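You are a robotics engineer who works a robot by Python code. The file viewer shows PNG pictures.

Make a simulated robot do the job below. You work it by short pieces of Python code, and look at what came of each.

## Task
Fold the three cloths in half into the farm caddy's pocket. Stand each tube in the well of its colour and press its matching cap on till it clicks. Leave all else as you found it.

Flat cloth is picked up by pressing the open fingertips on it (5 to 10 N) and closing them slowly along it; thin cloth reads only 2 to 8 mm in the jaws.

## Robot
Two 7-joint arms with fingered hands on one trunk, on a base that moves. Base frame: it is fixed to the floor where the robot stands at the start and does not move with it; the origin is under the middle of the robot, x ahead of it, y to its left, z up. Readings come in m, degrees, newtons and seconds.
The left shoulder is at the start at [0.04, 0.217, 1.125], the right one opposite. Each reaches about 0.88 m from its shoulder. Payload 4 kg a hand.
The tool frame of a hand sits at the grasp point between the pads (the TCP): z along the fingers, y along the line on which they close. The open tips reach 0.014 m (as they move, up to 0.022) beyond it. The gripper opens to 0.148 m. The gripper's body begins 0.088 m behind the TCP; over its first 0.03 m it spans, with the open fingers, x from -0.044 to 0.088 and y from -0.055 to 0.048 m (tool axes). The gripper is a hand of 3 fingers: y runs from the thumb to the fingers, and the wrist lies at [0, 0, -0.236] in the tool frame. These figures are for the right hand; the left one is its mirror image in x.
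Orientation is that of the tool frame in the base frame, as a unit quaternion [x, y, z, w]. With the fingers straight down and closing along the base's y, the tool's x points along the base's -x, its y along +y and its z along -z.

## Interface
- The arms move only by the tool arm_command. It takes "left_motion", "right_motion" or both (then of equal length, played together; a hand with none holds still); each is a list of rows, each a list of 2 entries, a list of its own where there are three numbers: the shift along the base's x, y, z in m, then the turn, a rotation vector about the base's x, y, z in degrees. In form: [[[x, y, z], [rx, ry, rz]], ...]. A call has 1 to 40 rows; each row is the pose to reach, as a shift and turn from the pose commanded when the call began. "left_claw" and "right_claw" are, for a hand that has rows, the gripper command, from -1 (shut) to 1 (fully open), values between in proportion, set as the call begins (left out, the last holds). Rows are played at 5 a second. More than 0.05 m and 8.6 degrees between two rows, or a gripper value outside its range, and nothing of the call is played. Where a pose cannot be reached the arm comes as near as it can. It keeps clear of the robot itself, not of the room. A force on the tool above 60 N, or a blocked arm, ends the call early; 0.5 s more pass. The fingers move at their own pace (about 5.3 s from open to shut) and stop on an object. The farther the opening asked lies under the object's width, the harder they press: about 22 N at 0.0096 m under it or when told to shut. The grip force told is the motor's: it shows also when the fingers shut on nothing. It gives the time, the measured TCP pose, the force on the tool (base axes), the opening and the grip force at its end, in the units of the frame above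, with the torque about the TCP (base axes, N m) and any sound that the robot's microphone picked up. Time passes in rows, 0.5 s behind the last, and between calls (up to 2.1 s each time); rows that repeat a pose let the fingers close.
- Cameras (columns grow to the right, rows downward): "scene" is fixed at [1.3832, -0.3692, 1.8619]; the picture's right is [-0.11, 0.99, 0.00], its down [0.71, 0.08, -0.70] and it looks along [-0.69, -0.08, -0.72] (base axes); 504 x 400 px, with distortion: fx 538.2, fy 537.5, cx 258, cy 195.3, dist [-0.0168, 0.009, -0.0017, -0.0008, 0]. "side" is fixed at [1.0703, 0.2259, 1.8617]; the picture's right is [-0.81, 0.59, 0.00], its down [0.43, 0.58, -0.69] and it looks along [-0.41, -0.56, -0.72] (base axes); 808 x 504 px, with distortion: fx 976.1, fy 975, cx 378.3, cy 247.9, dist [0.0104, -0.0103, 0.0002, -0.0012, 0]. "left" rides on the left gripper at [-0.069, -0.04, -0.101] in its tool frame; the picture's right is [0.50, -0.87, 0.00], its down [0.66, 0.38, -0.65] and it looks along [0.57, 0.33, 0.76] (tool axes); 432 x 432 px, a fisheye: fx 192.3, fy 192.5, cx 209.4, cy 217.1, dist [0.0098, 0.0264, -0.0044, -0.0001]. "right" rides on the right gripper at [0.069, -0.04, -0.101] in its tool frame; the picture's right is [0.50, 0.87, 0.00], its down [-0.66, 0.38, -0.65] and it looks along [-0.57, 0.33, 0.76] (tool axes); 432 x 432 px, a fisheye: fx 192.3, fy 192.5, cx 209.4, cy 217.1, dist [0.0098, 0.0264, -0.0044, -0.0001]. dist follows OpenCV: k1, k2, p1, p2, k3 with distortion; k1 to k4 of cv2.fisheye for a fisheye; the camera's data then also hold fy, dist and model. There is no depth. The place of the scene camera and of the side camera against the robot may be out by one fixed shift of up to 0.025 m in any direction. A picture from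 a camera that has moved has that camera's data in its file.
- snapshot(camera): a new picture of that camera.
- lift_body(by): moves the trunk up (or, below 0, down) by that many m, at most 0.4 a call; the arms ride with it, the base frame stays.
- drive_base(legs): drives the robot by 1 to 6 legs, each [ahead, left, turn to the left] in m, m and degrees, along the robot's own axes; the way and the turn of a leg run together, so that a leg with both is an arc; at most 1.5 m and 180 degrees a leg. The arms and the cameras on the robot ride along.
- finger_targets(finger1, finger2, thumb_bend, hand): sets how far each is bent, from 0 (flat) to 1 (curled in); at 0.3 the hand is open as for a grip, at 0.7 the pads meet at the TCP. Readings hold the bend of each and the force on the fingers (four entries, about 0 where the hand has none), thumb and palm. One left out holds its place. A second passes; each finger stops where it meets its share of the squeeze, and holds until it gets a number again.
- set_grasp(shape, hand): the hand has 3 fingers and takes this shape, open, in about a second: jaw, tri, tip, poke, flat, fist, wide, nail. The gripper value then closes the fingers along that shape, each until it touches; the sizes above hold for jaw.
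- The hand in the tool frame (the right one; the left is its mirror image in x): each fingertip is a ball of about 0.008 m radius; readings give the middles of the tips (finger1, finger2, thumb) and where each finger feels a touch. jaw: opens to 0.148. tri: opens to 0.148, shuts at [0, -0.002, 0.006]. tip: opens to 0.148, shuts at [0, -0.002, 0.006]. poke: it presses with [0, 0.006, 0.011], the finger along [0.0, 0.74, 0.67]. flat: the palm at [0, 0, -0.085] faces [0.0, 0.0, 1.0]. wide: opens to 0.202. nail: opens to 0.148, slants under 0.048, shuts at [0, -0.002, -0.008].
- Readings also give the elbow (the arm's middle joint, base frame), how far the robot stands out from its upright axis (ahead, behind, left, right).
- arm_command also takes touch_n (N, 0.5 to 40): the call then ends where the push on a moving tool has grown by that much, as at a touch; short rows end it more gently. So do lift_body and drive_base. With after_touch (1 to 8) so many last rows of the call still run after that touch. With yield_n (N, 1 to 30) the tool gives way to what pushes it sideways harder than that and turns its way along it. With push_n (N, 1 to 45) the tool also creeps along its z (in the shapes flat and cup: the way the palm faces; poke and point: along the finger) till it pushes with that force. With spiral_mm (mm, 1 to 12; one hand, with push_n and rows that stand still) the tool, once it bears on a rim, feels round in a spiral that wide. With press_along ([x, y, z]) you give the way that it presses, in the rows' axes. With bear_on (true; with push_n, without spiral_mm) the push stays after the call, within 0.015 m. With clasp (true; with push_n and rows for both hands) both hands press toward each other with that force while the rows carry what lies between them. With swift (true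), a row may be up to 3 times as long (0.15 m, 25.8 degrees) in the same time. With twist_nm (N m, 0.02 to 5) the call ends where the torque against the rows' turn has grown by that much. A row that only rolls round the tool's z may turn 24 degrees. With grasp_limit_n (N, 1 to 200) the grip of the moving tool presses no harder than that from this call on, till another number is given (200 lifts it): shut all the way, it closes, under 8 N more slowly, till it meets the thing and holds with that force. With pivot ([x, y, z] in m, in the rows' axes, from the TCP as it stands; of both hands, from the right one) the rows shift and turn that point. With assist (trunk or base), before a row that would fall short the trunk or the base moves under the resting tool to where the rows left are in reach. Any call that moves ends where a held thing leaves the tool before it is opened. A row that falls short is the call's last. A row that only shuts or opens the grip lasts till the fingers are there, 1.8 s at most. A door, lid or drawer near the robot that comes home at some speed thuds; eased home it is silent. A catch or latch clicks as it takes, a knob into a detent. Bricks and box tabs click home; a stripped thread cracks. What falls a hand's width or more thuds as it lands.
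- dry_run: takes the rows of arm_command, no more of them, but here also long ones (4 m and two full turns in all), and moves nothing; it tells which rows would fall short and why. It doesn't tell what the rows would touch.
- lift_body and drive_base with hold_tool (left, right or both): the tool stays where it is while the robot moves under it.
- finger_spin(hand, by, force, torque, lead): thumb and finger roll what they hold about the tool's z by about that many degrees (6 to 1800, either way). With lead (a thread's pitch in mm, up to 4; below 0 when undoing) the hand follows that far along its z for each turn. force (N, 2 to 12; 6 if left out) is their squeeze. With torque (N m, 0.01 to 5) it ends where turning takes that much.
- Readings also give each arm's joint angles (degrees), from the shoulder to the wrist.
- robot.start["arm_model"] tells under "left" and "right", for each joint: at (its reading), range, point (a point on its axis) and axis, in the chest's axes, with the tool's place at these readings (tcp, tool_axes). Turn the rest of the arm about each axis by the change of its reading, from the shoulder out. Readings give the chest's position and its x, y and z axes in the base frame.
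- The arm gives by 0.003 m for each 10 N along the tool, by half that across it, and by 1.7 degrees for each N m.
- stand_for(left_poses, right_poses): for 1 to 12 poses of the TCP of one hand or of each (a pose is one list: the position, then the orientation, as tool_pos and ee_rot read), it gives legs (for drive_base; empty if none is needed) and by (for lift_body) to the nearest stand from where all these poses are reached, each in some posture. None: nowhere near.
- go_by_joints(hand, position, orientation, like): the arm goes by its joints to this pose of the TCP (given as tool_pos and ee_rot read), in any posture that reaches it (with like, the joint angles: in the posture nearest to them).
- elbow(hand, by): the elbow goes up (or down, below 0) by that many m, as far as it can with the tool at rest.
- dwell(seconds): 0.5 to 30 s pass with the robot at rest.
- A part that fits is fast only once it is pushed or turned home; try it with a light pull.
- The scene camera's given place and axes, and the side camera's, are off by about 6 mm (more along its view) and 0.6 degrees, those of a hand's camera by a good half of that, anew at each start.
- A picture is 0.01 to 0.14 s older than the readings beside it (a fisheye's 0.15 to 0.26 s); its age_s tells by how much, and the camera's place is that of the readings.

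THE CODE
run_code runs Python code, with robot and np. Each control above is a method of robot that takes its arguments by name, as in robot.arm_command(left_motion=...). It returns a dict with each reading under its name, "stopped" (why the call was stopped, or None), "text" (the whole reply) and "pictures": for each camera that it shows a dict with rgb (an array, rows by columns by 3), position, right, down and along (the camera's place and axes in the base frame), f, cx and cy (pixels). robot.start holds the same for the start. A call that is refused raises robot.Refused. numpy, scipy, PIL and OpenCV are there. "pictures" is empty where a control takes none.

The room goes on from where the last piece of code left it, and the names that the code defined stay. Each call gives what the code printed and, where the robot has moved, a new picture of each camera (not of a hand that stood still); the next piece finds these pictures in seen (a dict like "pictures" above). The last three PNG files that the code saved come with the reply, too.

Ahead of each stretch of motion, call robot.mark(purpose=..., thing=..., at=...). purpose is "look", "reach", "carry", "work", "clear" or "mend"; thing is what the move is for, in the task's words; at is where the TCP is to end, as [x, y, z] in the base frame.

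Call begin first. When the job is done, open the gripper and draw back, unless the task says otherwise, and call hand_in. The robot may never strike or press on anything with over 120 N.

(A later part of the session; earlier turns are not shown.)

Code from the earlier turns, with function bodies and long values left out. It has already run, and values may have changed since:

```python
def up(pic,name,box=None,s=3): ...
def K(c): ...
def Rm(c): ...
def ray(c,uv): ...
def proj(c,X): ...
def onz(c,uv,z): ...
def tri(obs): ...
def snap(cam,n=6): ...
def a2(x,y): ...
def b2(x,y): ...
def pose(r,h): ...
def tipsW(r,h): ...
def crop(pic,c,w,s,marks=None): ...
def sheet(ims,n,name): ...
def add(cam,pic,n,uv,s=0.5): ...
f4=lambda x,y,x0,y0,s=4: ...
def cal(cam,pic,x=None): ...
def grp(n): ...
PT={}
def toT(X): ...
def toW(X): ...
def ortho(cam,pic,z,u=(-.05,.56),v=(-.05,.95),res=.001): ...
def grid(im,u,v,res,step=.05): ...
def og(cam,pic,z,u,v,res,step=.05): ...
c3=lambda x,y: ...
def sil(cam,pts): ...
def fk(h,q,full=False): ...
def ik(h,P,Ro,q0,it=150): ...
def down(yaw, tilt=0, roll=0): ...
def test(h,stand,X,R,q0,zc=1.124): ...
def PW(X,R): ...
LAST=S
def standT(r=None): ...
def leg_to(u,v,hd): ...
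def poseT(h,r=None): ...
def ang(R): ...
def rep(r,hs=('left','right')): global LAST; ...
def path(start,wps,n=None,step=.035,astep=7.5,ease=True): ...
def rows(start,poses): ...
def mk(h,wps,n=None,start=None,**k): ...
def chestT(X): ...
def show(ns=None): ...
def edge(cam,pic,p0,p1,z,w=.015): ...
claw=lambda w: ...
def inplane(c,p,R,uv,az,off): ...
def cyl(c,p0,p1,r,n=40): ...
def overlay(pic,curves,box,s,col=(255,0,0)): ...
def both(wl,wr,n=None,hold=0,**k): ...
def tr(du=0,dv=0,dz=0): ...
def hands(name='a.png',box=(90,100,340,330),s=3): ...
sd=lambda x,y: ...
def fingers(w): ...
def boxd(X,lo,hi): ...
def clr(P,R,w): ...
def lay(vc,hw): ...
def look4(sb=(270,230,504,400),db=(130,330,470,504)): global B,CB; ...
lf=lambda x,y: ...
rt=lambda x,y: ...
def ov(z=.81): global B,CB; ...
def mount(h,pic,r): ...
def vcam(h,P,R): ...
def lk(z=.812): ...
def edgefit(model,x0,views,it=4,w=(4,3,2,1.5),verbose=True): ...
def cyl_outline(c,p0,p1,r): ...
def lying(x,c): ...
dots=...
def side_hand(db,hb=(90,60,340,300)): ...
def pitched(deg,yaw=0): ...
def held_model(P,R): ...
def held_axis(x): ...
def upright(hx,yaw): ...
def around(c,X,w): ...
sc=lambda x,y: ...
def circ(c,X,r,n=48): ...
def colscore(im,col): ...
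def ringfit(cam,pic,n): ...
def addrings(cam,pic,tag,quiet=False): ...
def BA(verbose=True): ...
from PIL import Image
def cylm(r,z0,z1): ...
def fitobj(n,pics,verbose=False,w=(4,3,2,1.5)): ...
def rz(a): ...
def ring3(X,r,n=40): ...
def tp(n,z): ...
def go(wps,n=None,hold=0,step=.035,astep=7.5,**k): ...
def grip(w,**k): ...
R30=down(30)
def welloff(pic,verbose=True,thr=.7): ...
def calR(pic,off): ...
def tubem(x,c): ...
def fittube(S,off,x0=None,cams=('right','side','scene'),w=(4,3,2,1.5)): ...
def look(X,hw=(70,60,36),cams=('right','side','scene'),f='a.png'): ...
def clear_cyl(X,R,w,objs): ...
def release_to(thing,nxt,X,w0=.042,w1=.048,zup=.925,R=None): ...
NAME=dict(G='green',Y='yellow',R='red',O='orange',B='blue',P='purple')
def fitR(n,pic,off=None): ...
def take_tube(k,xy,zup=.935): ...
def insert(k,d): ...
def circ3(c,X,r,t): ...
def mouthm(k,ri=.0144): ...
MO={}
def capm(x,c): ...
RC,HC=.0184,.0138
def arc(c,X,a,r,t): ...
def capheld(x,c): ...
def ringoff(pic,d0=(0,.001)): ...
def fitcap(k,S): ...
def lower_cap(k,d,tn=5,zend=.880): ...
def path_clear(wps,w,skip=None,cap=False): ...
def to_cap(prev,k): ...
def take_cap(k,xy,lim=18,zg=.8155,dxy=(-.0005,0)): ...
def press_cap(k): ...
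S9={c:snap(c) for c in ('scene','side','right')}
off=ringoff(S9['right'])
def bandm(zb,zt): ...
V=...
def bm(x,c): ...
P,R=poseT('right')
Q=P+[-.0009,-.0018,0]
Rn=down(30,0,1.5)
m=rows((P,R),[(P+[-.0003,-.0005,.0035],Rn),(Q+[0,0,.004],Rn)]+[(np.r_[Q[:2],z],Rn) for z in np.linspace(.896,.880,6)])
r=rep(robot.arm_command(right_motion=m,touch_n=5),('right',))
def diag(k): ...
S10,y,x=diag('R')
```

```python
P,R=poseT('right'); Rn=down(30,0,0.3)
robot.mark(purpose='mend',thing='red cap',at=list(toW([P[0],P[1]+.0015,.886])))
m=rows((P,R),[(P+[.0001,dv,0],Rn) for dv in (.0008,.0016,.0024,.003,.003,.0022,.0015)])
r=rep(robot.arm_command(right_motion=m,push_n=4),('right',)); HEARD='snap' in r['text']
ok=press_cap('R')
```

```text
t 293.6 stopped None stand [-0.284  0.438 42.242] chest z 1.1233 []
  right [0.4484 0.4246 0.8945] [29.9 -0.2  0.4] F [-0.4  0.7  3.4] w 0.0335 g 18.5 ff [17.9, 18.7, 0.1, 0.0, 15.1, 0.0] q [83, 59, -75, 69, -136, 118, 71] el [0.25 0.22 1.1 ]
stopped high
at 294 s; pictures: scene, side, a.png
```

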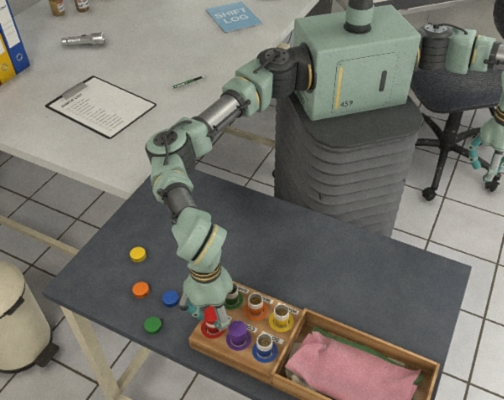

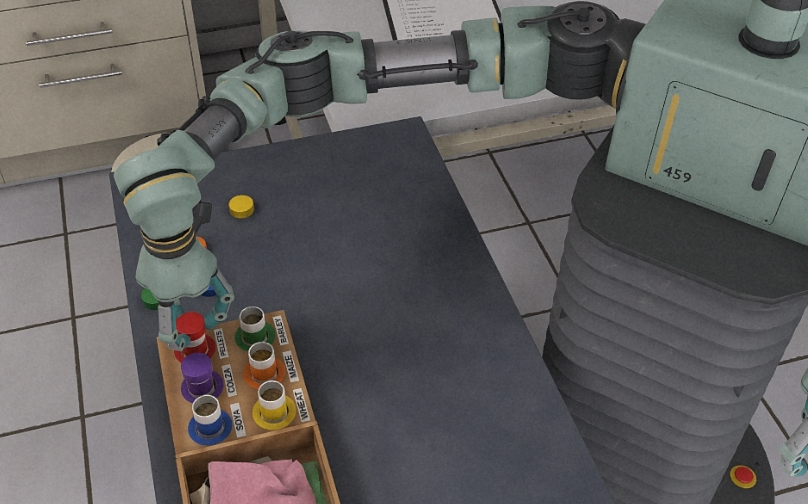

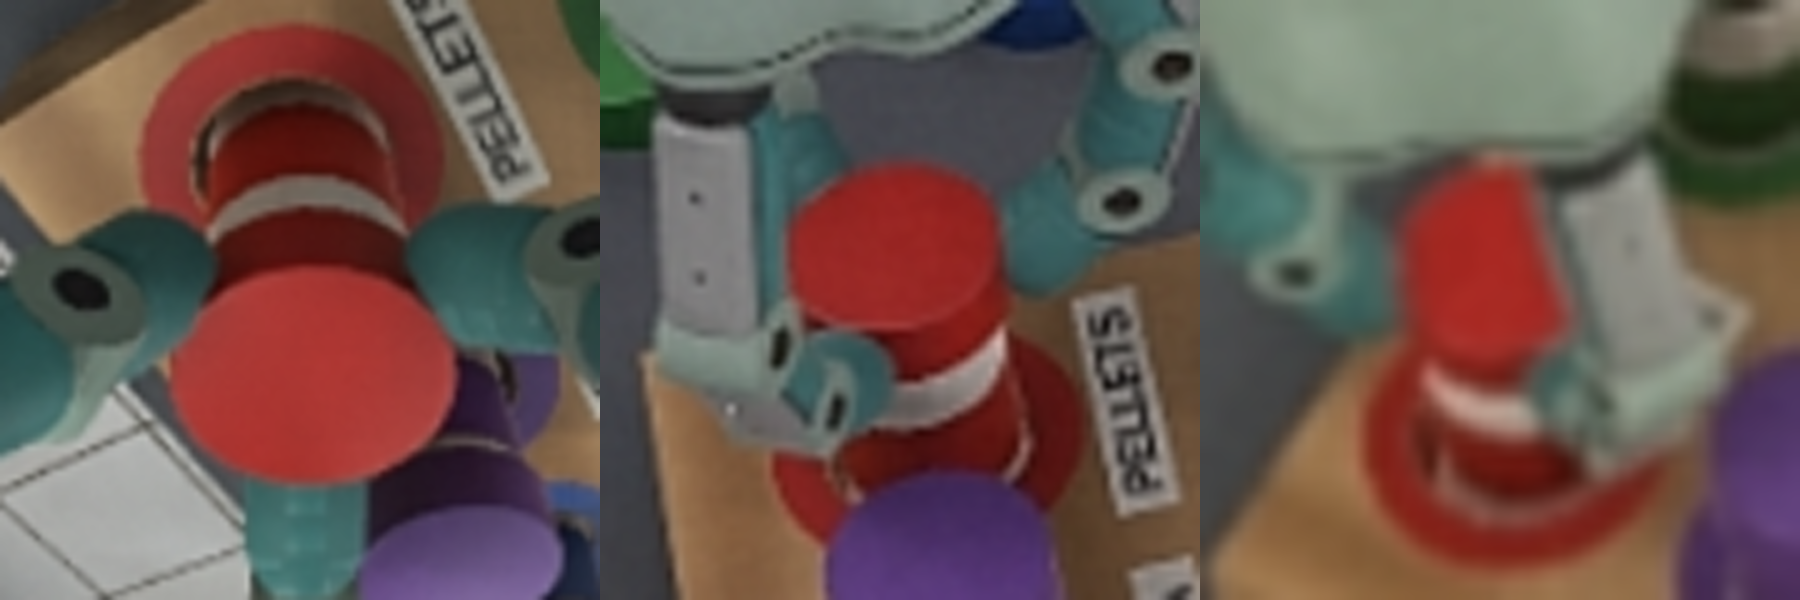

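```python
S11,y,x=diag('R'); print(LAST['right_moment'],LAST['right_fingertips'],LAST['right_touch'])
Image.fromarray(np.hstack([overlay(S11['right'],[],(175,130,255,250),10),overlay(S11['side'],[],(170,300,220,375),16)])).save('c.png')
```

```text
off [-0.4  1.1  0. ]
('side', 'scene') cap-TCP [-0.6 -0.1 -0.6] cap-mouth [-0.8  0.5 11.3]
('right', 'side') cap-TCP [-0.6 -1.5 -2.2] cap-mouth [-0.8 -1.   9.8]
('right', 'side', 'scene') cap-TCP [-0.1  1.2  1.5] cap-mouth [-0.3  1.8 13.5]
fit n 121 med 0.24
tilt [ 0.4 -1.6] bottom-mouth [-0.3  2.2]
fit n 97 med 0.2
band-well [0.1 2.8] 0.867 cap top-well [-0.4  2.4] cap bottom-band [-0.6 -0. ]
[-0.16, -0.09, 0.01] [[0.0203, 0.012, 0.0053], [-0.0194, 0.0118, 0.0038], [-0.0001, -0.022, 0.0049]] [[0.0163, 0.0095, 0.0041], [-0.0158, 0.0104, 0.0043], [0.0012, -0.0164, 0.0042]]
at 294 s; pictures: a.png, b.png, c.png
```

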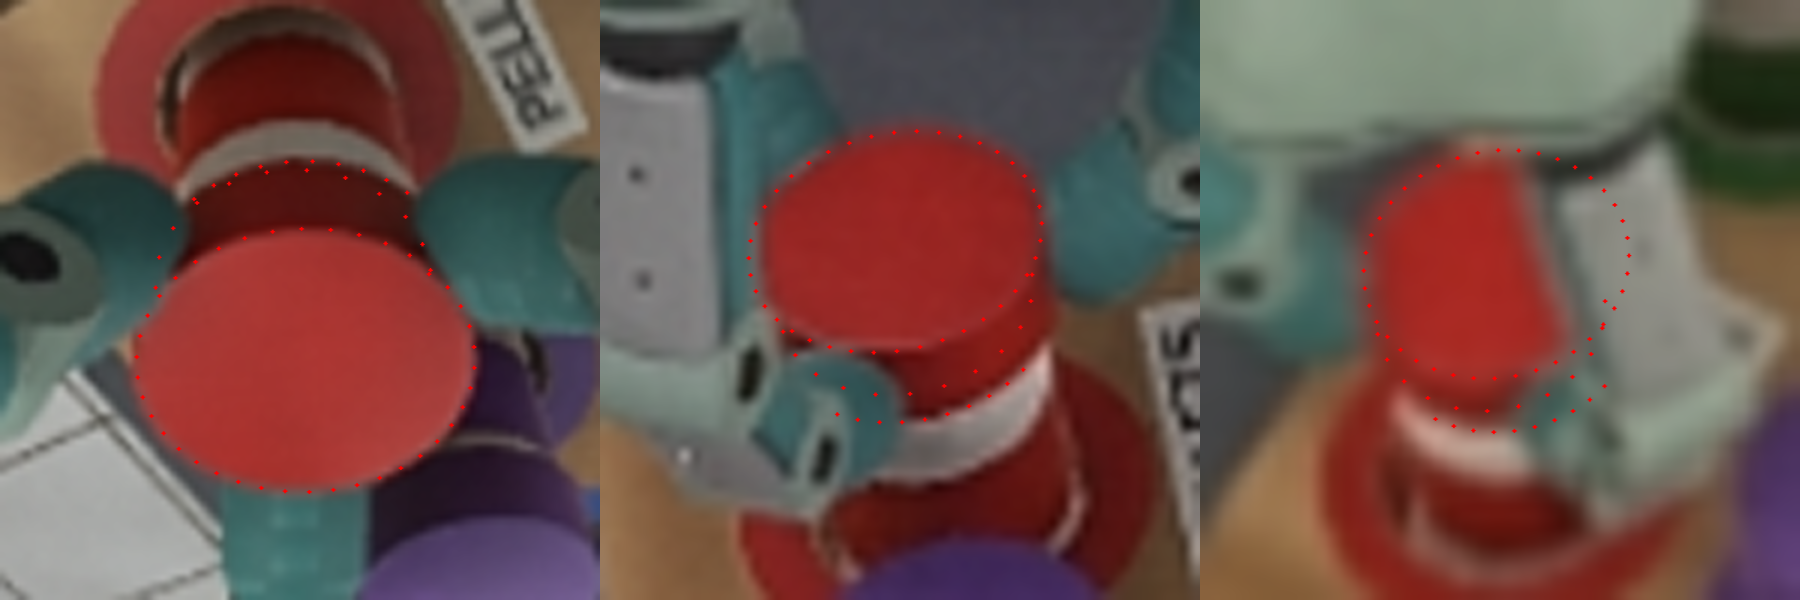

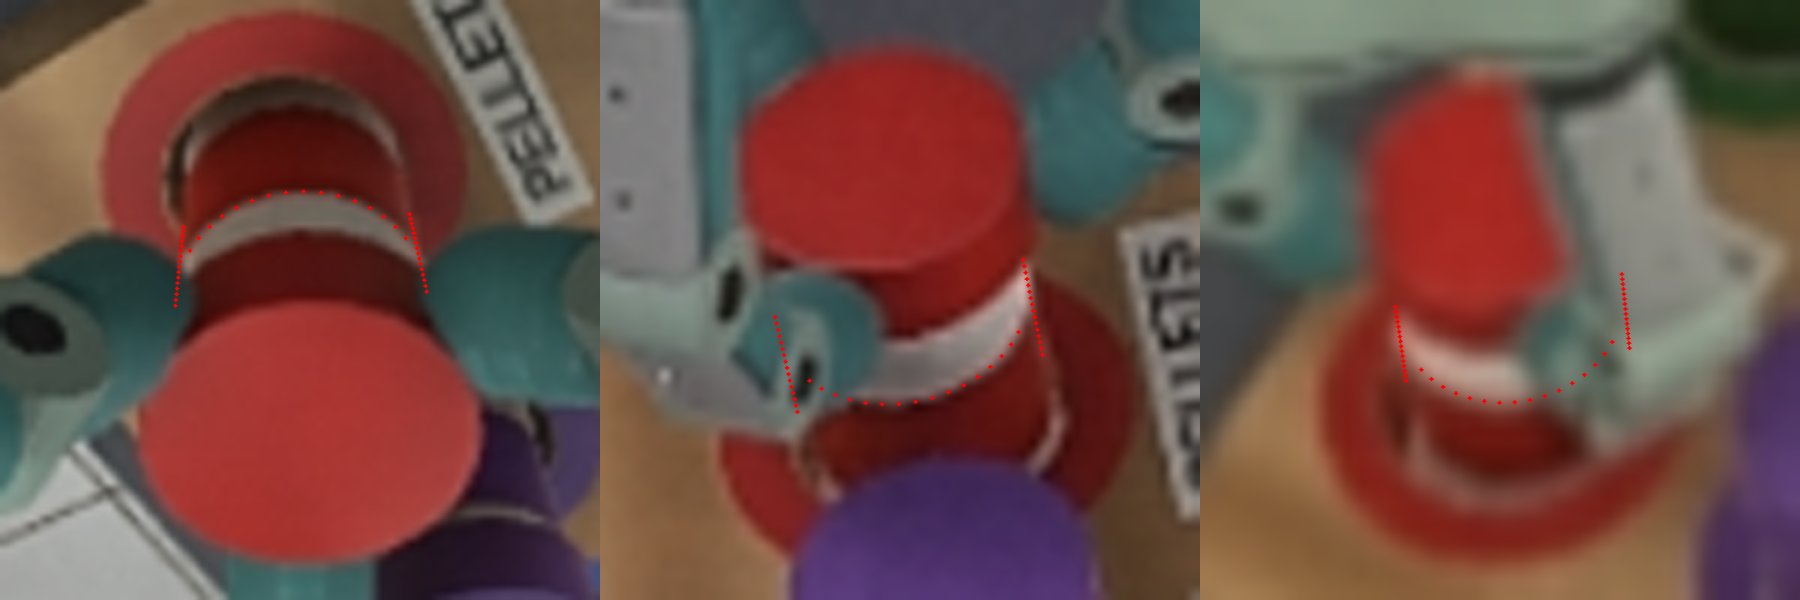

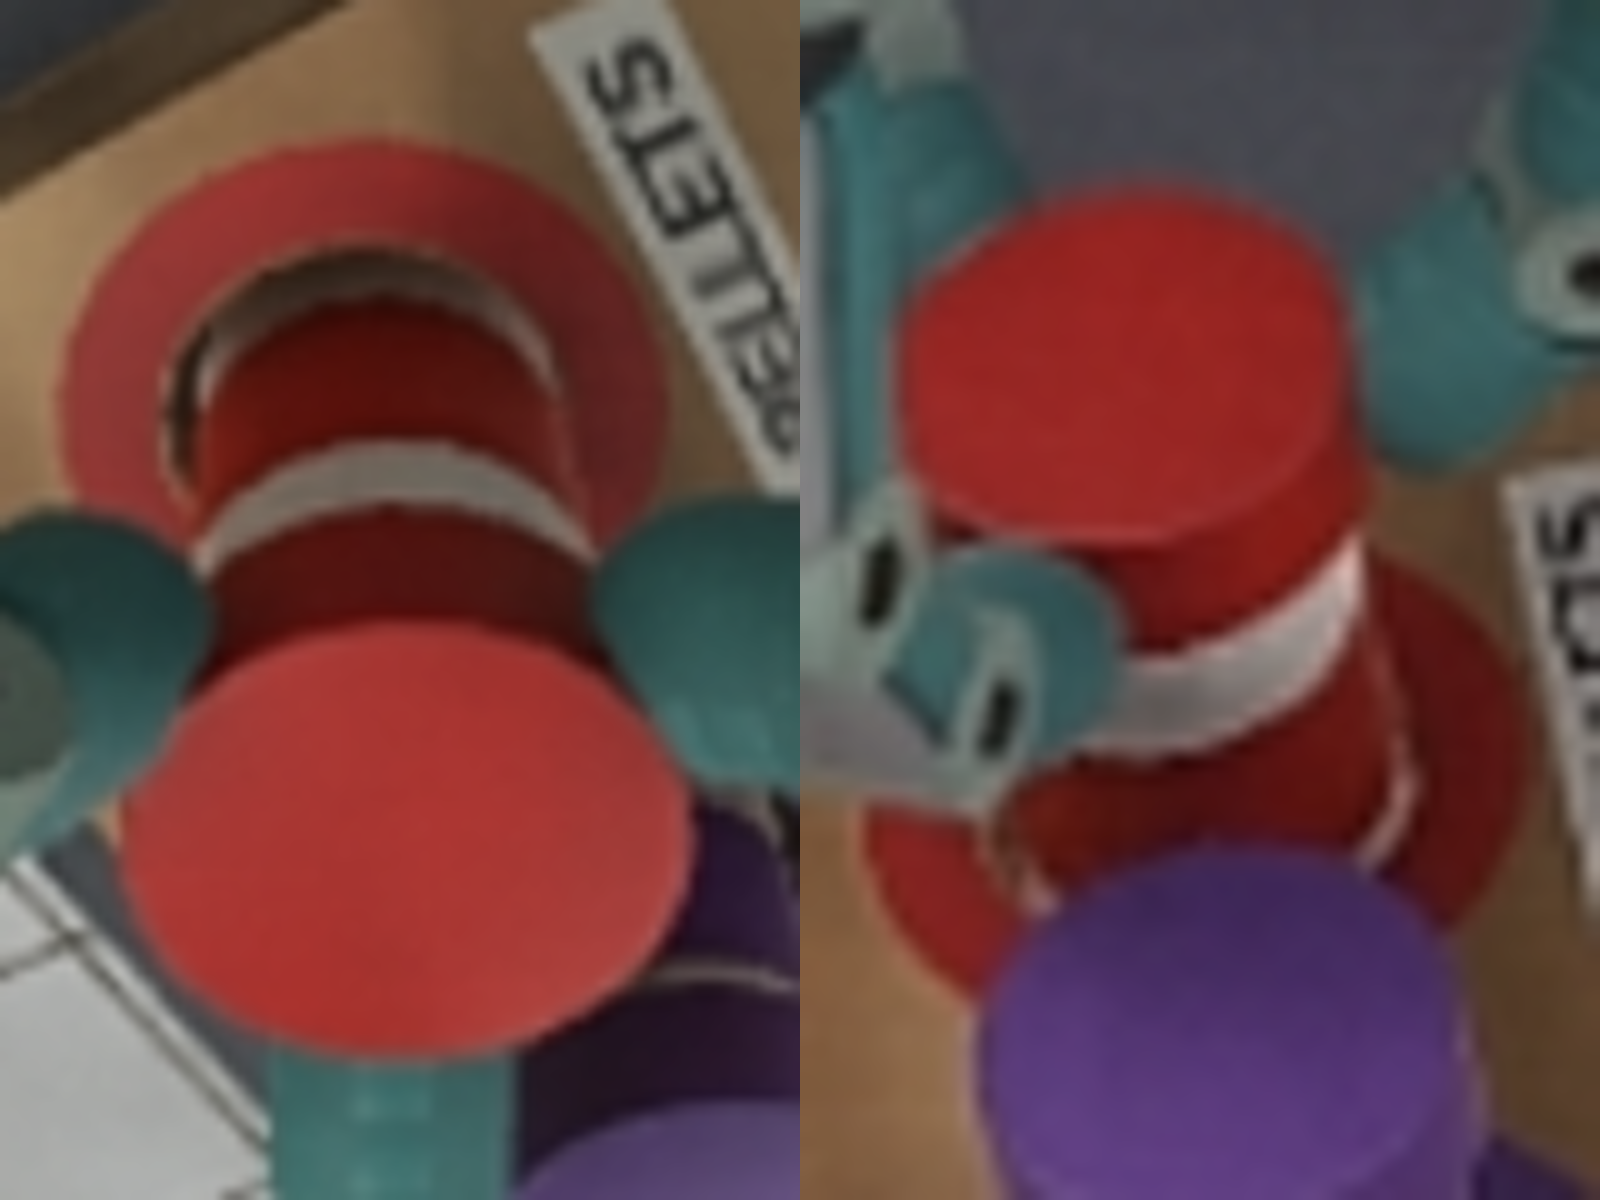

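```python
P,R=poseT('right'); Rn=down(30,0,-1.2)
robot.mark(purpose='mend',thing='red cap',at=list(toW([P[0],P[1]+.004,.888])))
m=rows((P,R),[(P+[.0003,dv,0],Rn) for dv in (.0012,.0024,.0034,.0042,.0042,.0042)])
r=rep(robot.arm_command(right_motion=m,push_n=5),('right',)); HEARD='snap' in r['text']
S12,y,x=diag('R')
```

```text
t 295.5 stopped None stand [-0.284  0.438 42.242] chest z 1.1233 []
  right [0.4485 0.4286 0.8925] [29.9 -0.2 -1.2] F [0.1 0.4 0.6] w 0.0331 g 17.4 ff [16.7, 15.1, 0.0, 0.0, 12.7, 0.0] q [83, 58, -77, 68, -137, 120, 71] el [0.25 0.23 1.11]
off [-0.1  1.4  0. ]
('side', 'scene') cap-TCP [-0.5  0.7  0.2] cap-mouth [-0.5  5.3 10.2]
('right', 'side') cap-TCP [-0.4 -1.8 -3. ] cap-mouth [-0.4  2.8  6.9]
('right', 'side', 'scene') cap-TCP [-0.4  1.3  1. ] cap-mouth [-0.4  5.9 11. ]
fit n 124 med 0.24
tilt [2.1 2.6] bottom-mouth [-0.6  5.6]
fit n 94 med 0.13
band-well [-1.2  2.9] 0.8719 cap top-well [-0.3  6.9] cap bottom-band [0.4 3.3]
at 296 s; pictures: scene, right, side, a.png, b.png
```

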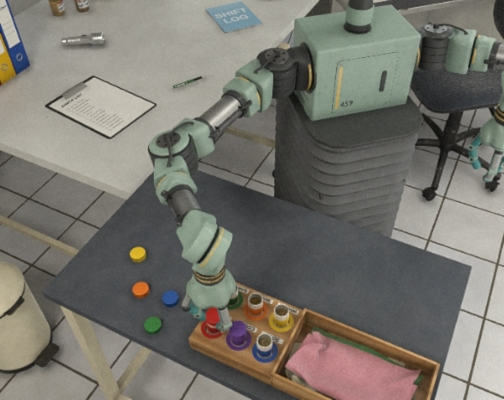

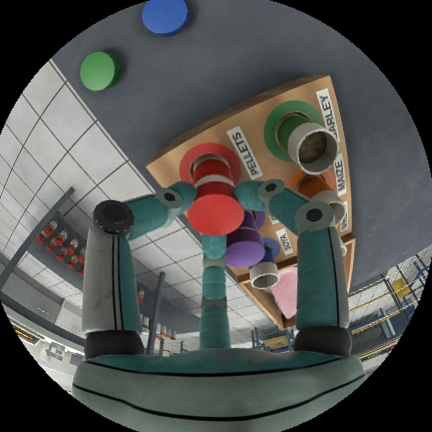

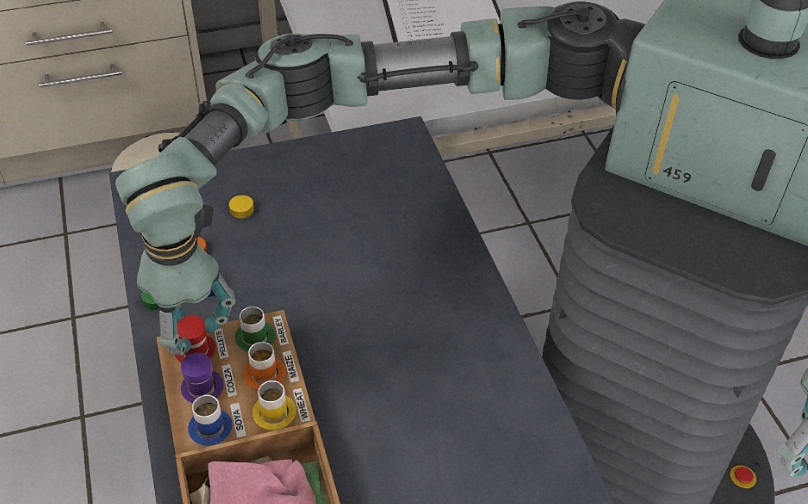

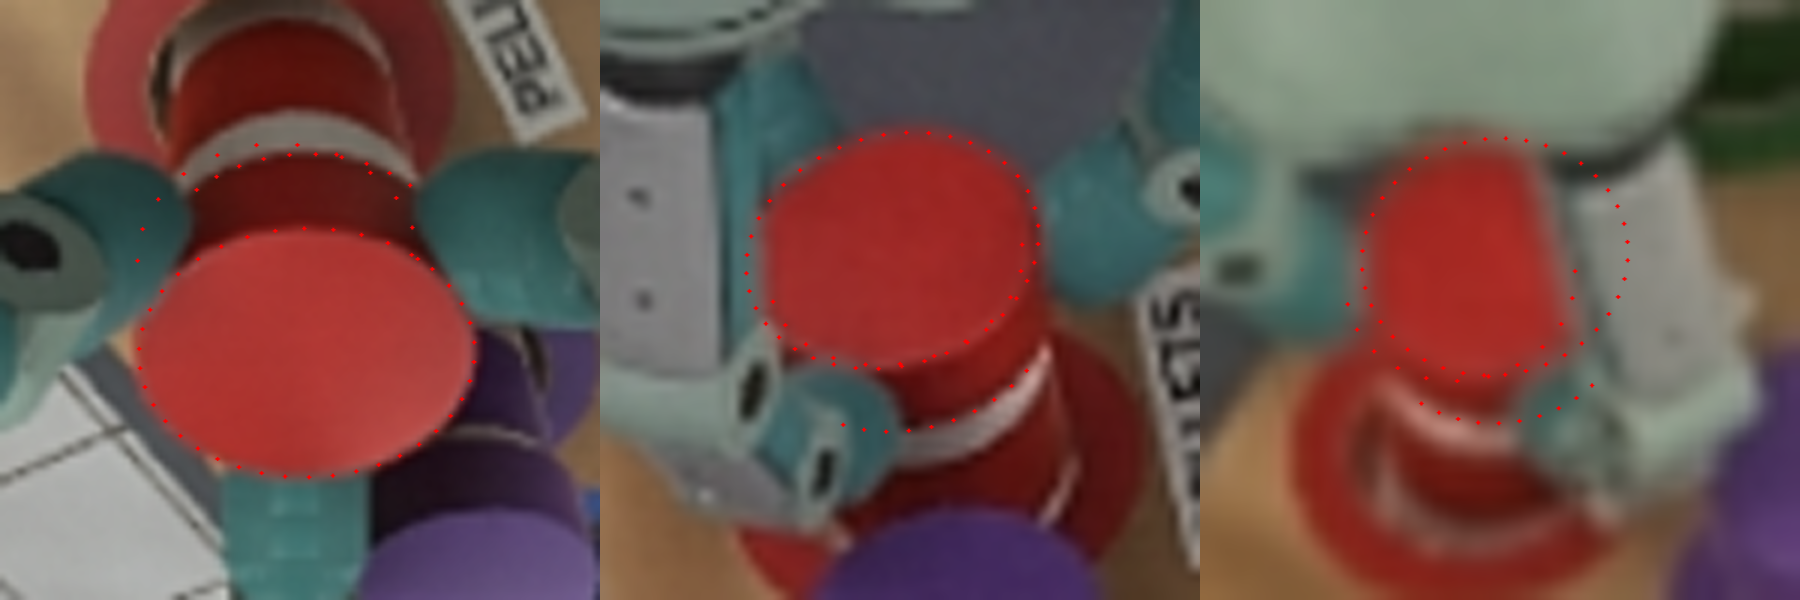

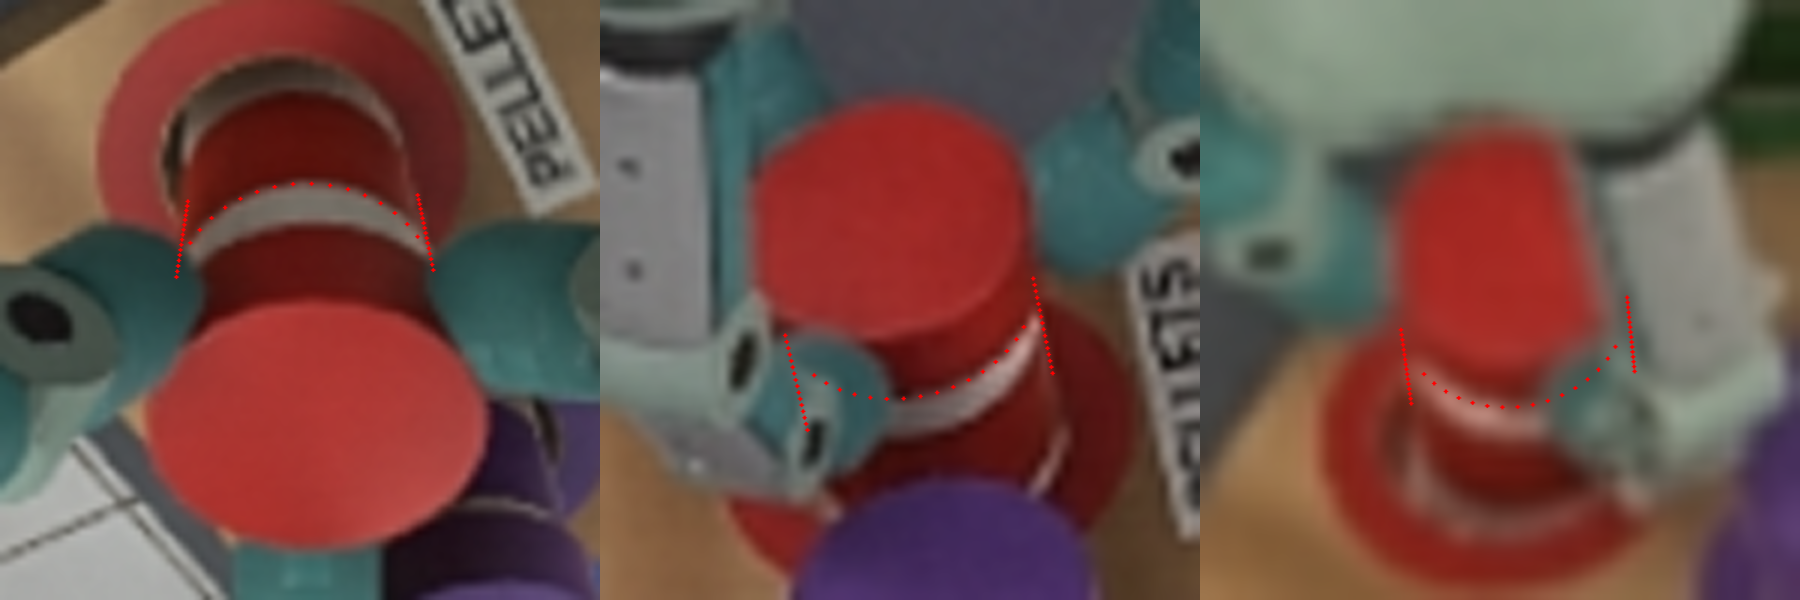

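```python
P,R=poseT('right'); Q=np.array([.4488,.4232])
robot.mark(purpose='work',thing='red cap',at=list(toW([*Q,.884])))
m=rows((P,R),[(np.r_[P[:2]+(Q-P[:2])*s,z],down(30,0,-1.2*(1-s))) for s,z in ((.3,.8905),(.65,.8885),(1,.8865),(1,.884),(1,.881))])
r=rep(robot.arm_command(right_motion=m,touch_n=6),('right',)); HEARD='snap' in r['text']
ok=press_cap('R')
```

```text
t 297.3 stopped stopped in row 5 (right hand): the force on the tool changed by as much as was asked; the commanded pose now lies on the row's line, as far along as the tool got stand [-0.284  0.438 42.242] chest z 1.1233 []
  right [0.4492 0.4232 0.886 ] [29.9  0.2 -0.2] F [0. 0. 3.] w 0.0331 g 17.8 ff [19.7, 17.4, 0.1, 0.0, 15.7, 0.0] q [82, 60, -75, 69, -136, 117, 72] el [0.25 0.22 1.1 ]
t 298.5 stopped None stand [-0.284  0.438 42.242] chest z 1.1234 ['heard: snap']
  right [0.4491 0.423  0.8834] [29.9  0.5  0.1] F [-0.1 -2.2 17.4] w 0.0339 g 17.8 ff [20.0, 17.2, 0.0, 0.0, 17.1, 0.1] q [81, 59, -75, 69, -136, 116, 72] el [0.25 0.22 1.1 ]
t 300.6 stopped None stand [-0.284  0.438 42.242] chest z 1.1233 []
  right [0.4493 0.4231 0.8907] [30.   0.2 -0.2] F [ 0.7  0.6 -0.9] w 0.0331 g 17.8 ff [18.3, 16.3, 0.0, 0.0, 14.0, 0.0] q [82, 60, -76, 70, -136, 118, 72] el [0.25 0.22 1.1 ]
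at 301 s; pictures: scene, right, side, a.png
```

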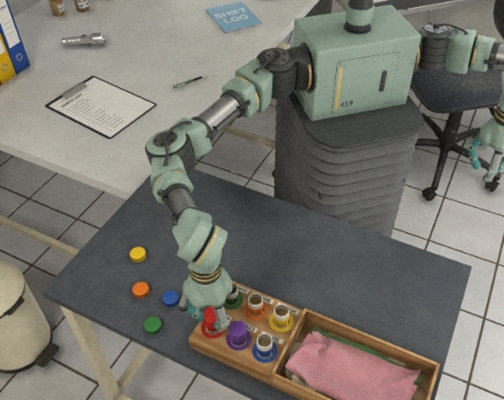

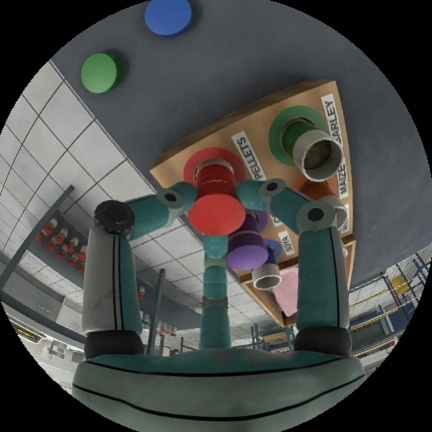

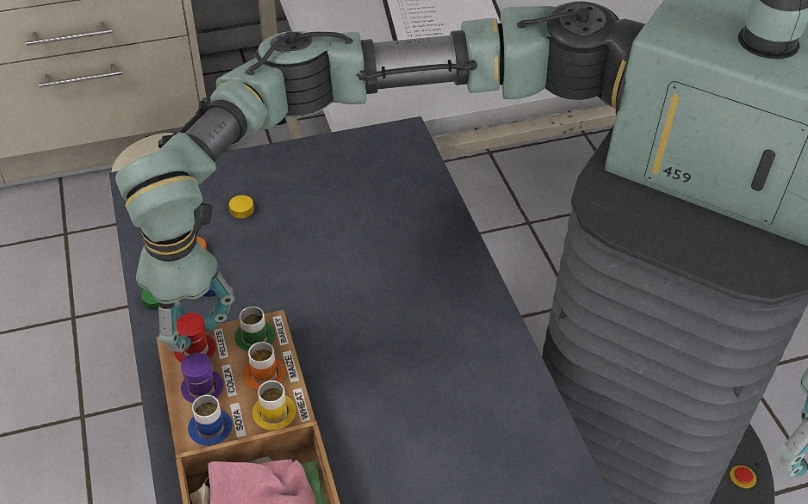

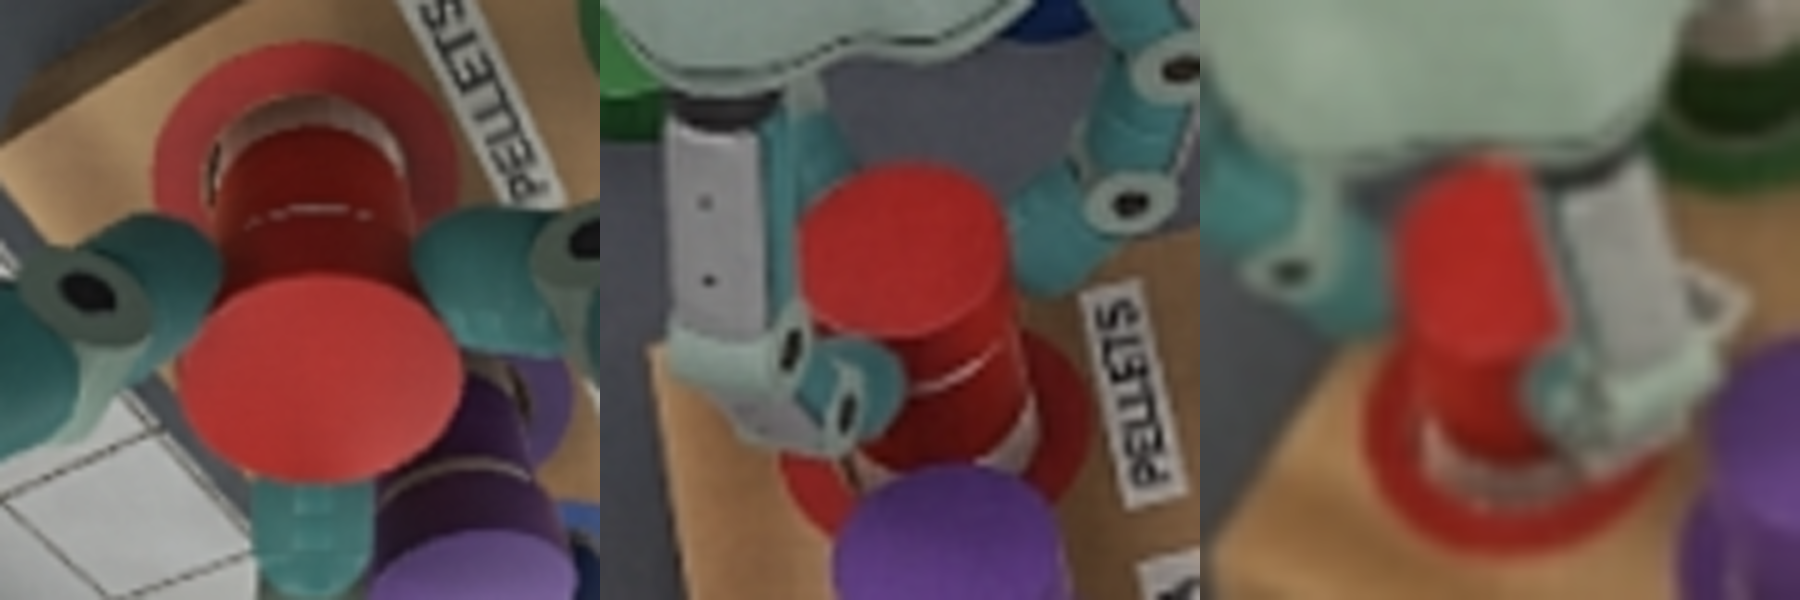

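```python
def setback(k):
    P,_=poseT('right'); robot.mark(purpose='work',thing=NAME[k]+' cap',at=list(toW([P[0],P[1],.8845])))
    return rep(robot.arm_command(right_motion=[tr(0,0,.8843-P[2])]),('right',))
setback('R'); xy=to_cap('R','B')
```

```text
t 301.2 stopped None stand [-0.284  0.438 42.242] chest z 1.1233 []
  right [0.4488 0.4233 0.885 ] [29.9  0.2 -0.2] F [0.4 0.  0.2] w 0.0331 g 18.3 ff [18.4, 16.6, 0.1, 0.0, 14.1, 0.0] q [82, 60, -75, 70, -136, 117, 72] el [0.25 0.22 1.1 ]
t 302.5 stopped None stand [-0.284  0.438 42.242] chest z 1.1233 []
  right [0.449  0.4229 0.8846] [29.9  0.1 -0.2] F [-1.1  0.9  0.8] w 0.0468 g 0.1 ff [0.0, 0.0, 0.0, 0.0, 0.0, 0.0] q [82, 60, -75, 69, -136, 117, 72] el [0.25 0.22 1.1 ]
clear 0.0065
t 304.5 stopped None stand [-0.284  0.438 42.242] chest z 1.1233 []
  right [0.411  0.2855 0.8454] [30.4 -0.1  0.2] F [0.  0.5 0.2] w 0.0507 g 0.0 ff [0.0, 0.0, 0.0, 0.1, 0.1, 0.0] q [70, 80, -74, 85, -126, 104, 74] el [0.2 0.1 1.1]
fit n 42 med 0.49
B seen - map [-1.7 -2.9]
at 304 s; pictures: scene, right, side, b.png
```

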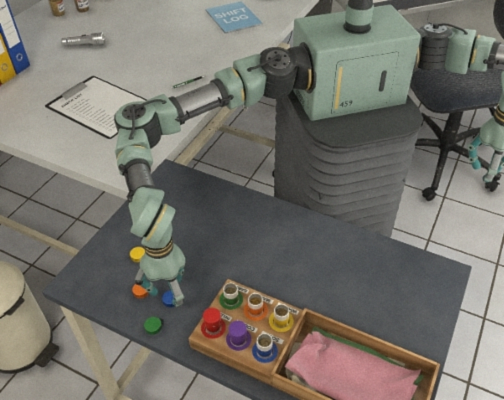

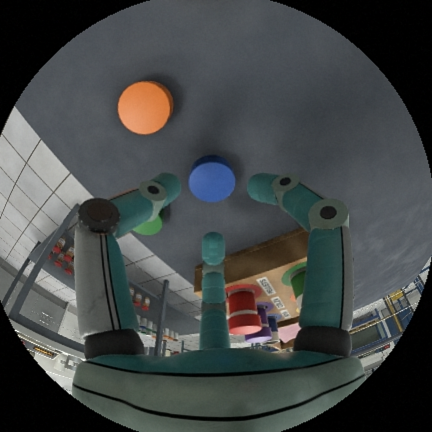

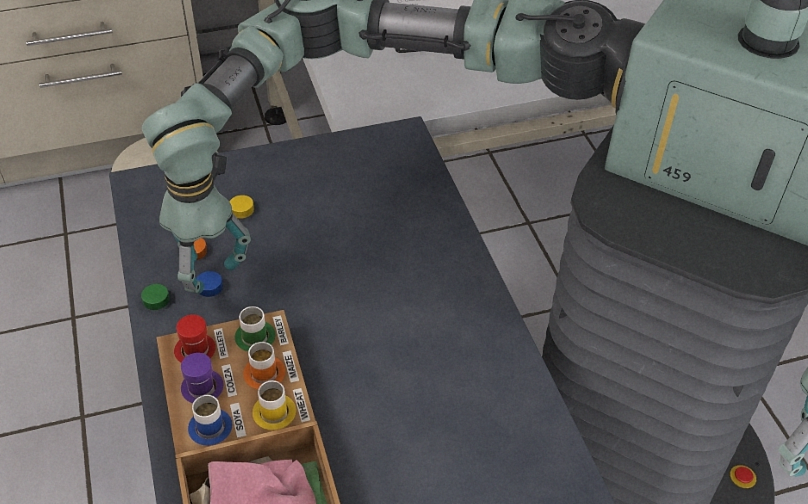

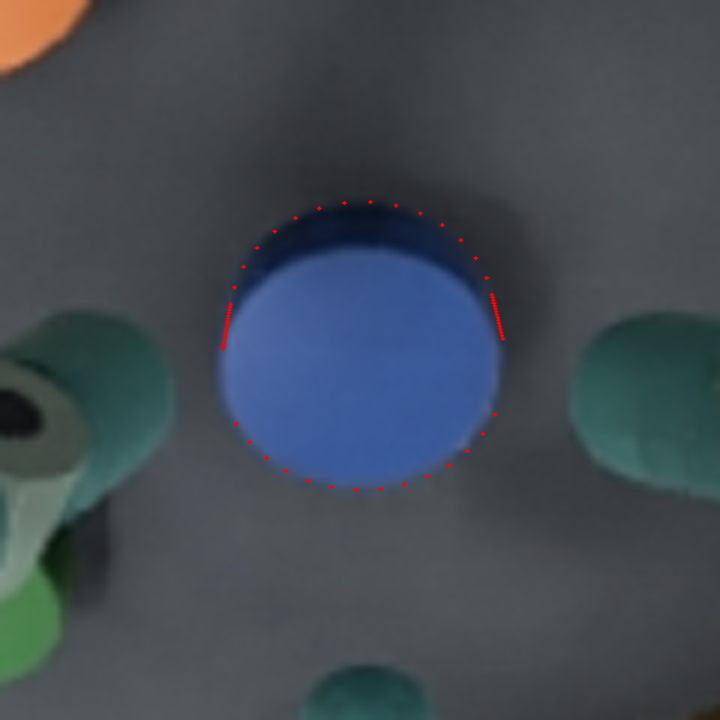

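```python
TI=7; RTi=down(30,TI); ZR=.8822
def tcp_for(Bc,R,o=np.array([0,0,HC])): return np.array(Bc)-R.apply(o)
def fit_tilted(k,S):
    off=ringoff(S['right']); P,R=poseT('right'); a=-R.apply([0,0,1]); print('off',(1000*off).round(1))
    V={c:((calR(S[c],off) if c=='right' else cal(c,S[c])),S[c],1 if c=='right' else .6) for c in S}
    t=[a[0]/a[2]/10,a[1]/a[2]/10]
    m2=lambda x,c: capheld(np.r_[x[0],x[1],P[2],t],c)
    out=[]
    for cams in [('side',),('scene',),('right',),('right','side','scene')]:
        x=edgefit(m2,P[:2]-off[:2]*.5,[V[c] for c in cams],verbose=False); out.append(x); print(cams,'cap-TCP',(1000*(x-P[:2])).round(1))
    y=edgefit(capheld,np.r_[x,P[2],t],list(V.values()),w=(2,2,1.5,1.5)); print('free: cap-TCP',(1000*(y[:3]-P)).round(1),'tilt',np.degrees(y[3:]*10).round(1))
    ims=[]
    for c,hw in (('right',50),('side',30),('scene',20)):
        pts=np.vstack([capheld(y,V[c][0])[0],arc(V[c][0],MO[k],np.array([0,0,1.]),.016,np.linspace(-1.5,1.5,12))[0]])
        ims.append(dots(S[c],pts,around(V[c][0],y[:3]-[0,0,.012],hw),600//(2*hw)))
    Image.fromarray(np.hstack(ims)).save('a.png')
    Bc=np.r_[x,P[2]]-HC*a; print('bottom-mouth',(1000*(Bc-np.r_[MO[k][:2],ZR])).round(1)); return Bc
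def take_cap(k,xy,lim=18,zg=.8155):
    X=np.r_[xy,zg]; nm=NAME[k]+' cap'
    robot.mark(purpose='reach',thing=nm,at=list(toW(X)))
    P,_=poseT('right'); r=go([(np.r_[xy,P[2]-.012],R30),(X,R30)],n=3)
    if r['stopped']: return None
    r=grip(0.015,grasp_limit_n=lim); print(r['right_fingertips'])
    if not(.030<r['right_width']<.040): print('BAD GRIP'); return None
    X=poseT('right')[0]; Wp=tcp_for(np.r_[MO[k][:2],ZR]+[-.003,0,.008],RTi); d=np.r_[(Wp-X)[:2],0]; L=np.linalg.norm(d); e=d/L
    s1=max((.35-X[1])/e[1],.02)
    wps=[(X+[0,0,.025],R30),(np.r_[(X+s1*e)[:2],.912],down(30,3))]
    if L-.035>s1+.015: wps.append((np.r_[(Wp-.035*e)[:2],.924],down(30,6)))
    wps.append((Wp,RTi)); cl=path_clear(wps,.036,k,True); print('clear',round(cl,4)); assert cl>.003
    robot.mark(purpose='carry',thing=nm,at=list(toW(Wp)))
    r=go(wps,step=.032); print(r['right_fingertips'])
    S={c:snap(c) for c in ('scene','side','right')}
    return fit_tilted(k,S)
S13={c:snap(c) for c in ('scene','side')}
def captop(k,S):
    V=[(cal(c,S[c]),S[c],1) for c in ('side','scene')]
    return edgefit(capheld,np.r_[MO[k][:2],.8845],V,verbose=False,w=(3,2,1.5,1.2))
for k in 'PR': print(k,captop(k,S13).round(4))
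for k in 'GOYB':
    W=toT(PT['w'+k]); x=edgefit(mouthm(k),MO[k],[(cal(c,S13[c]),S13[c],1) for c in S13],w=(2,1.5,1.2,1),verbose=False); print(k,(1000*(x-MO[k])).round(1))
Bc=take_cap('B',xy+[.0005,.0003])
```

```text
P [0.4508 0.4851 0.8851]
R [0.4476 0.4221 0.8853]
G [-0.1 -0.  -0.1]
O [0.  0.1 0.1]
Y [-0.1  0.1  0.1]
B [-0.   0.1  0. ]
t 305.6 stopped None stand [-0.284  0.438 42.242] chest z 1.1233 []
  right [0.4098 0.2825 0.8151] [29.9 -0.2  0.2] F [-0.   0.4  1.7] w 0.0507 g 0.0 ff [0.0, 0.1, 0.1, 0.1, 0.4, 0.1] q [66, 80, -74, 84, -123, 98, 76] el [0.2  0.1  1.09]
t 306.9 stopped None stand [-0.284  0.438 42.242] chest z 1.1233 []
  right [0.4095 0.283  0.8148] [29.9 -0.2  0.2] F [ 0.6  0.5 -0.1] w 0.032 g 17.4 ff [15.7, 17.8, 0.0, 0.1, 16.8, 0.0] q [66, 80, -74, 84, -123, 98, 77] el [0.2  0.1  1.09]
[[0.0211, 0.0107, 0.0046], [-0.0201, 0.012, 0.005], [0.0007, -0.0221, 0.0048]]
clear 0.0158
t 310.8 stopped None stand [-0.284  0.438 42.242] chest z 1.1233 []
  right [0.4452 0.5459 0.9037] [29.6  7.2 -0. ] F [-0.   1.2  0.9] w 0.032 g 17.5 ff [15.1, 18.9, 0.1, 0.0, 17.1, 0.1] q [84, 45, -74, 66, -145, 118, 82] el [0.26 0.31 1.1 ]
[[0.0191, 0.0129, 0.0051], [-0.0207, 0.0122, 0.0043], [0.0007, -0.0221, 0.0048]]
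off [0.6 0.7 0. ]
('side',) cap-TCP [0.3 0.9]
('scene',) cap-TCP [1.  1.1]
('right',) cap-TCP [0.9 2.6]
('right', 'side', 'scene') cap-TCP [0.5 1.2]
fit n 105 med 0.2
free: cap-TCP [0.2 1.9 1.4] tilt [-6.3 -1.9]
bottom-mouth [-1.6  1.   7.8]
at 311 s; pictures: scene, right, side, a.png
```

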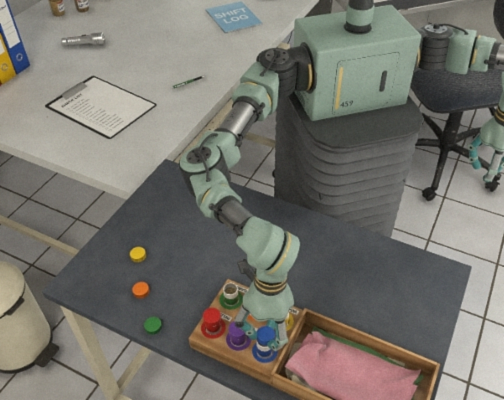

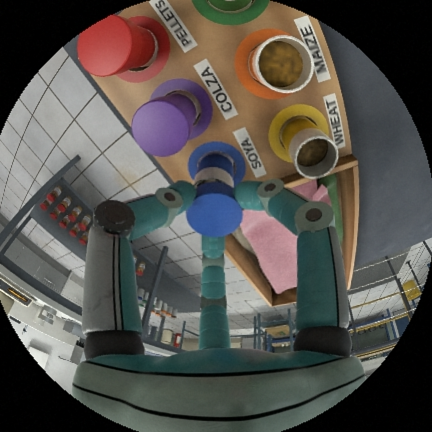

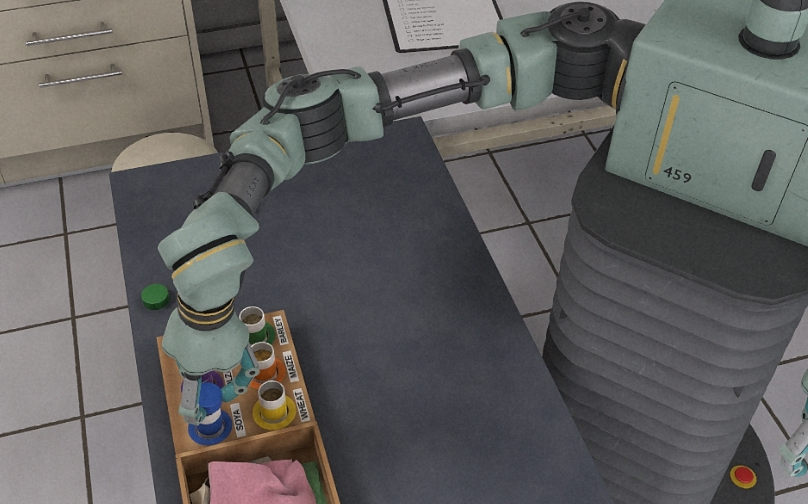

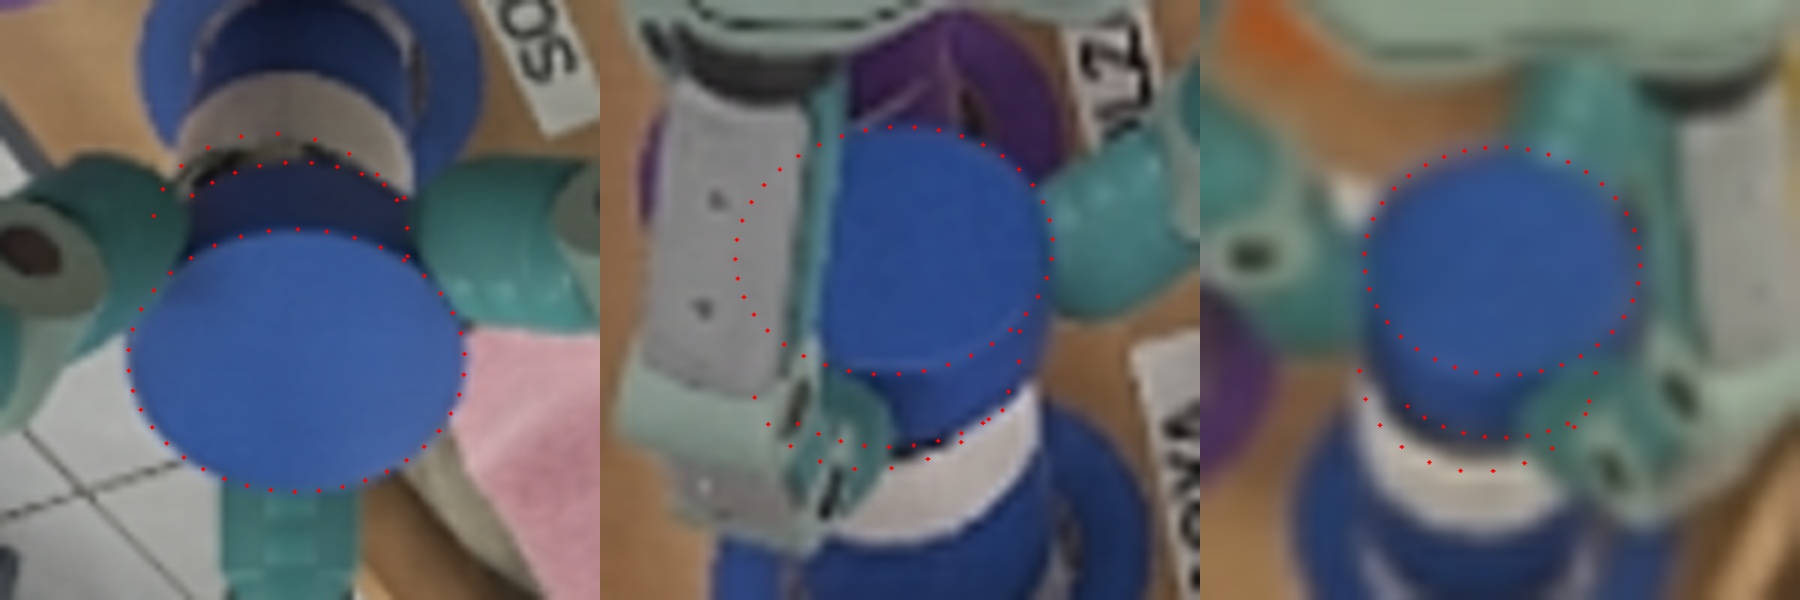

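```python
def hook(k,bm_):
    P,R=poseT('right'); M=np.r_[MO[k][:2],ZR]; o=R.inv().apply(M+np.array(bm_)/1000-P)
    c0=1000*(toT(PT['w'+k])-M)[:2]
    seq=[(-3,0,4.5,7),(-3,0,1.0,7),(-.7,0,.6,7),(1.6,0,.2,7),(2.5,0,-.9,5.2),(2.5,0,-2.2,3),(2.2,0,-4,1),(1.2,0,-6.3,0),(c0[0]*.5,c0[1]*.5,-8.8,0),(c0[0]*.5,c0[1]*.5,-12,0),(c0[0]*.5,c0[1]*.5,-15.5,0)]
    ps=[(tcp_for(M+np.array(s[:3])/1000,down(30,s[3]),o),down(30,s[3])) for s in seq]
    robot.mark(purpose='carry',thing=NAME[k]+' cap',at=list(toW([*ps[-1][0][:2],.886])))
    return rep(robot.arm_command(right_motion=rows((P,R),ps),touch_n=5),('right',))
r=hook('B',[-1.8,1.5,8.7]); HEARD='snap' in r['text']
ok=press_cap('B')
```

```text
t 313.7 stopped stopped in row 11 (right hand): the force on the tool changed by as much as was asked; the commanded pose now lies on the row's line, as far along as the tool got stand [-0.284  0.438 42.242] chest z 1.1233 []
  right [0.4493 0.5452 0.8857] [30.4 -0.2 -0.1] F [-1.3  0.5  2.7] w 0.0324 g 18.5 ff [16.4, 19.2, 0.1, 0.0, 16.7, 0.0] q [84, 41, -75, 53, -140, 118, 73] el [0.26 0.34 1.1 ]
t 314.9 stopped None stand [-0.284  0.438 42.242] chest z 1.1234 ['heard: snap']
  right [0.4487 0.5453 0.8833] [30.1  0.2  0.2] F [-1.3 -1.7 17.6] w 0.0331 g 18.6 ff [16.9, 19.8, 0.0, 0.0, 19.4, 0.0] q [83, 41, -74, 53, -140, 118, 73] el [0.26 0.34 1.1 ]
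t 316.1 stopped None stand [-0.284  0.438 42.242] chest z 1.1232 []
  right [0.449  0.5452 0.889 ] [30.2 -0.2 -0.2] F [-0.4  0.6 -0.8] w 0.0328 g 18.0 ff [16.0, 17.6, 0.0, 0.0, 16.7, 0.1] q [84, 41, -75, 53, -140, 119, 73] el [0.26 0.34 1.1 ]
at 316 s; pictures: scene, right, side, a.png
```

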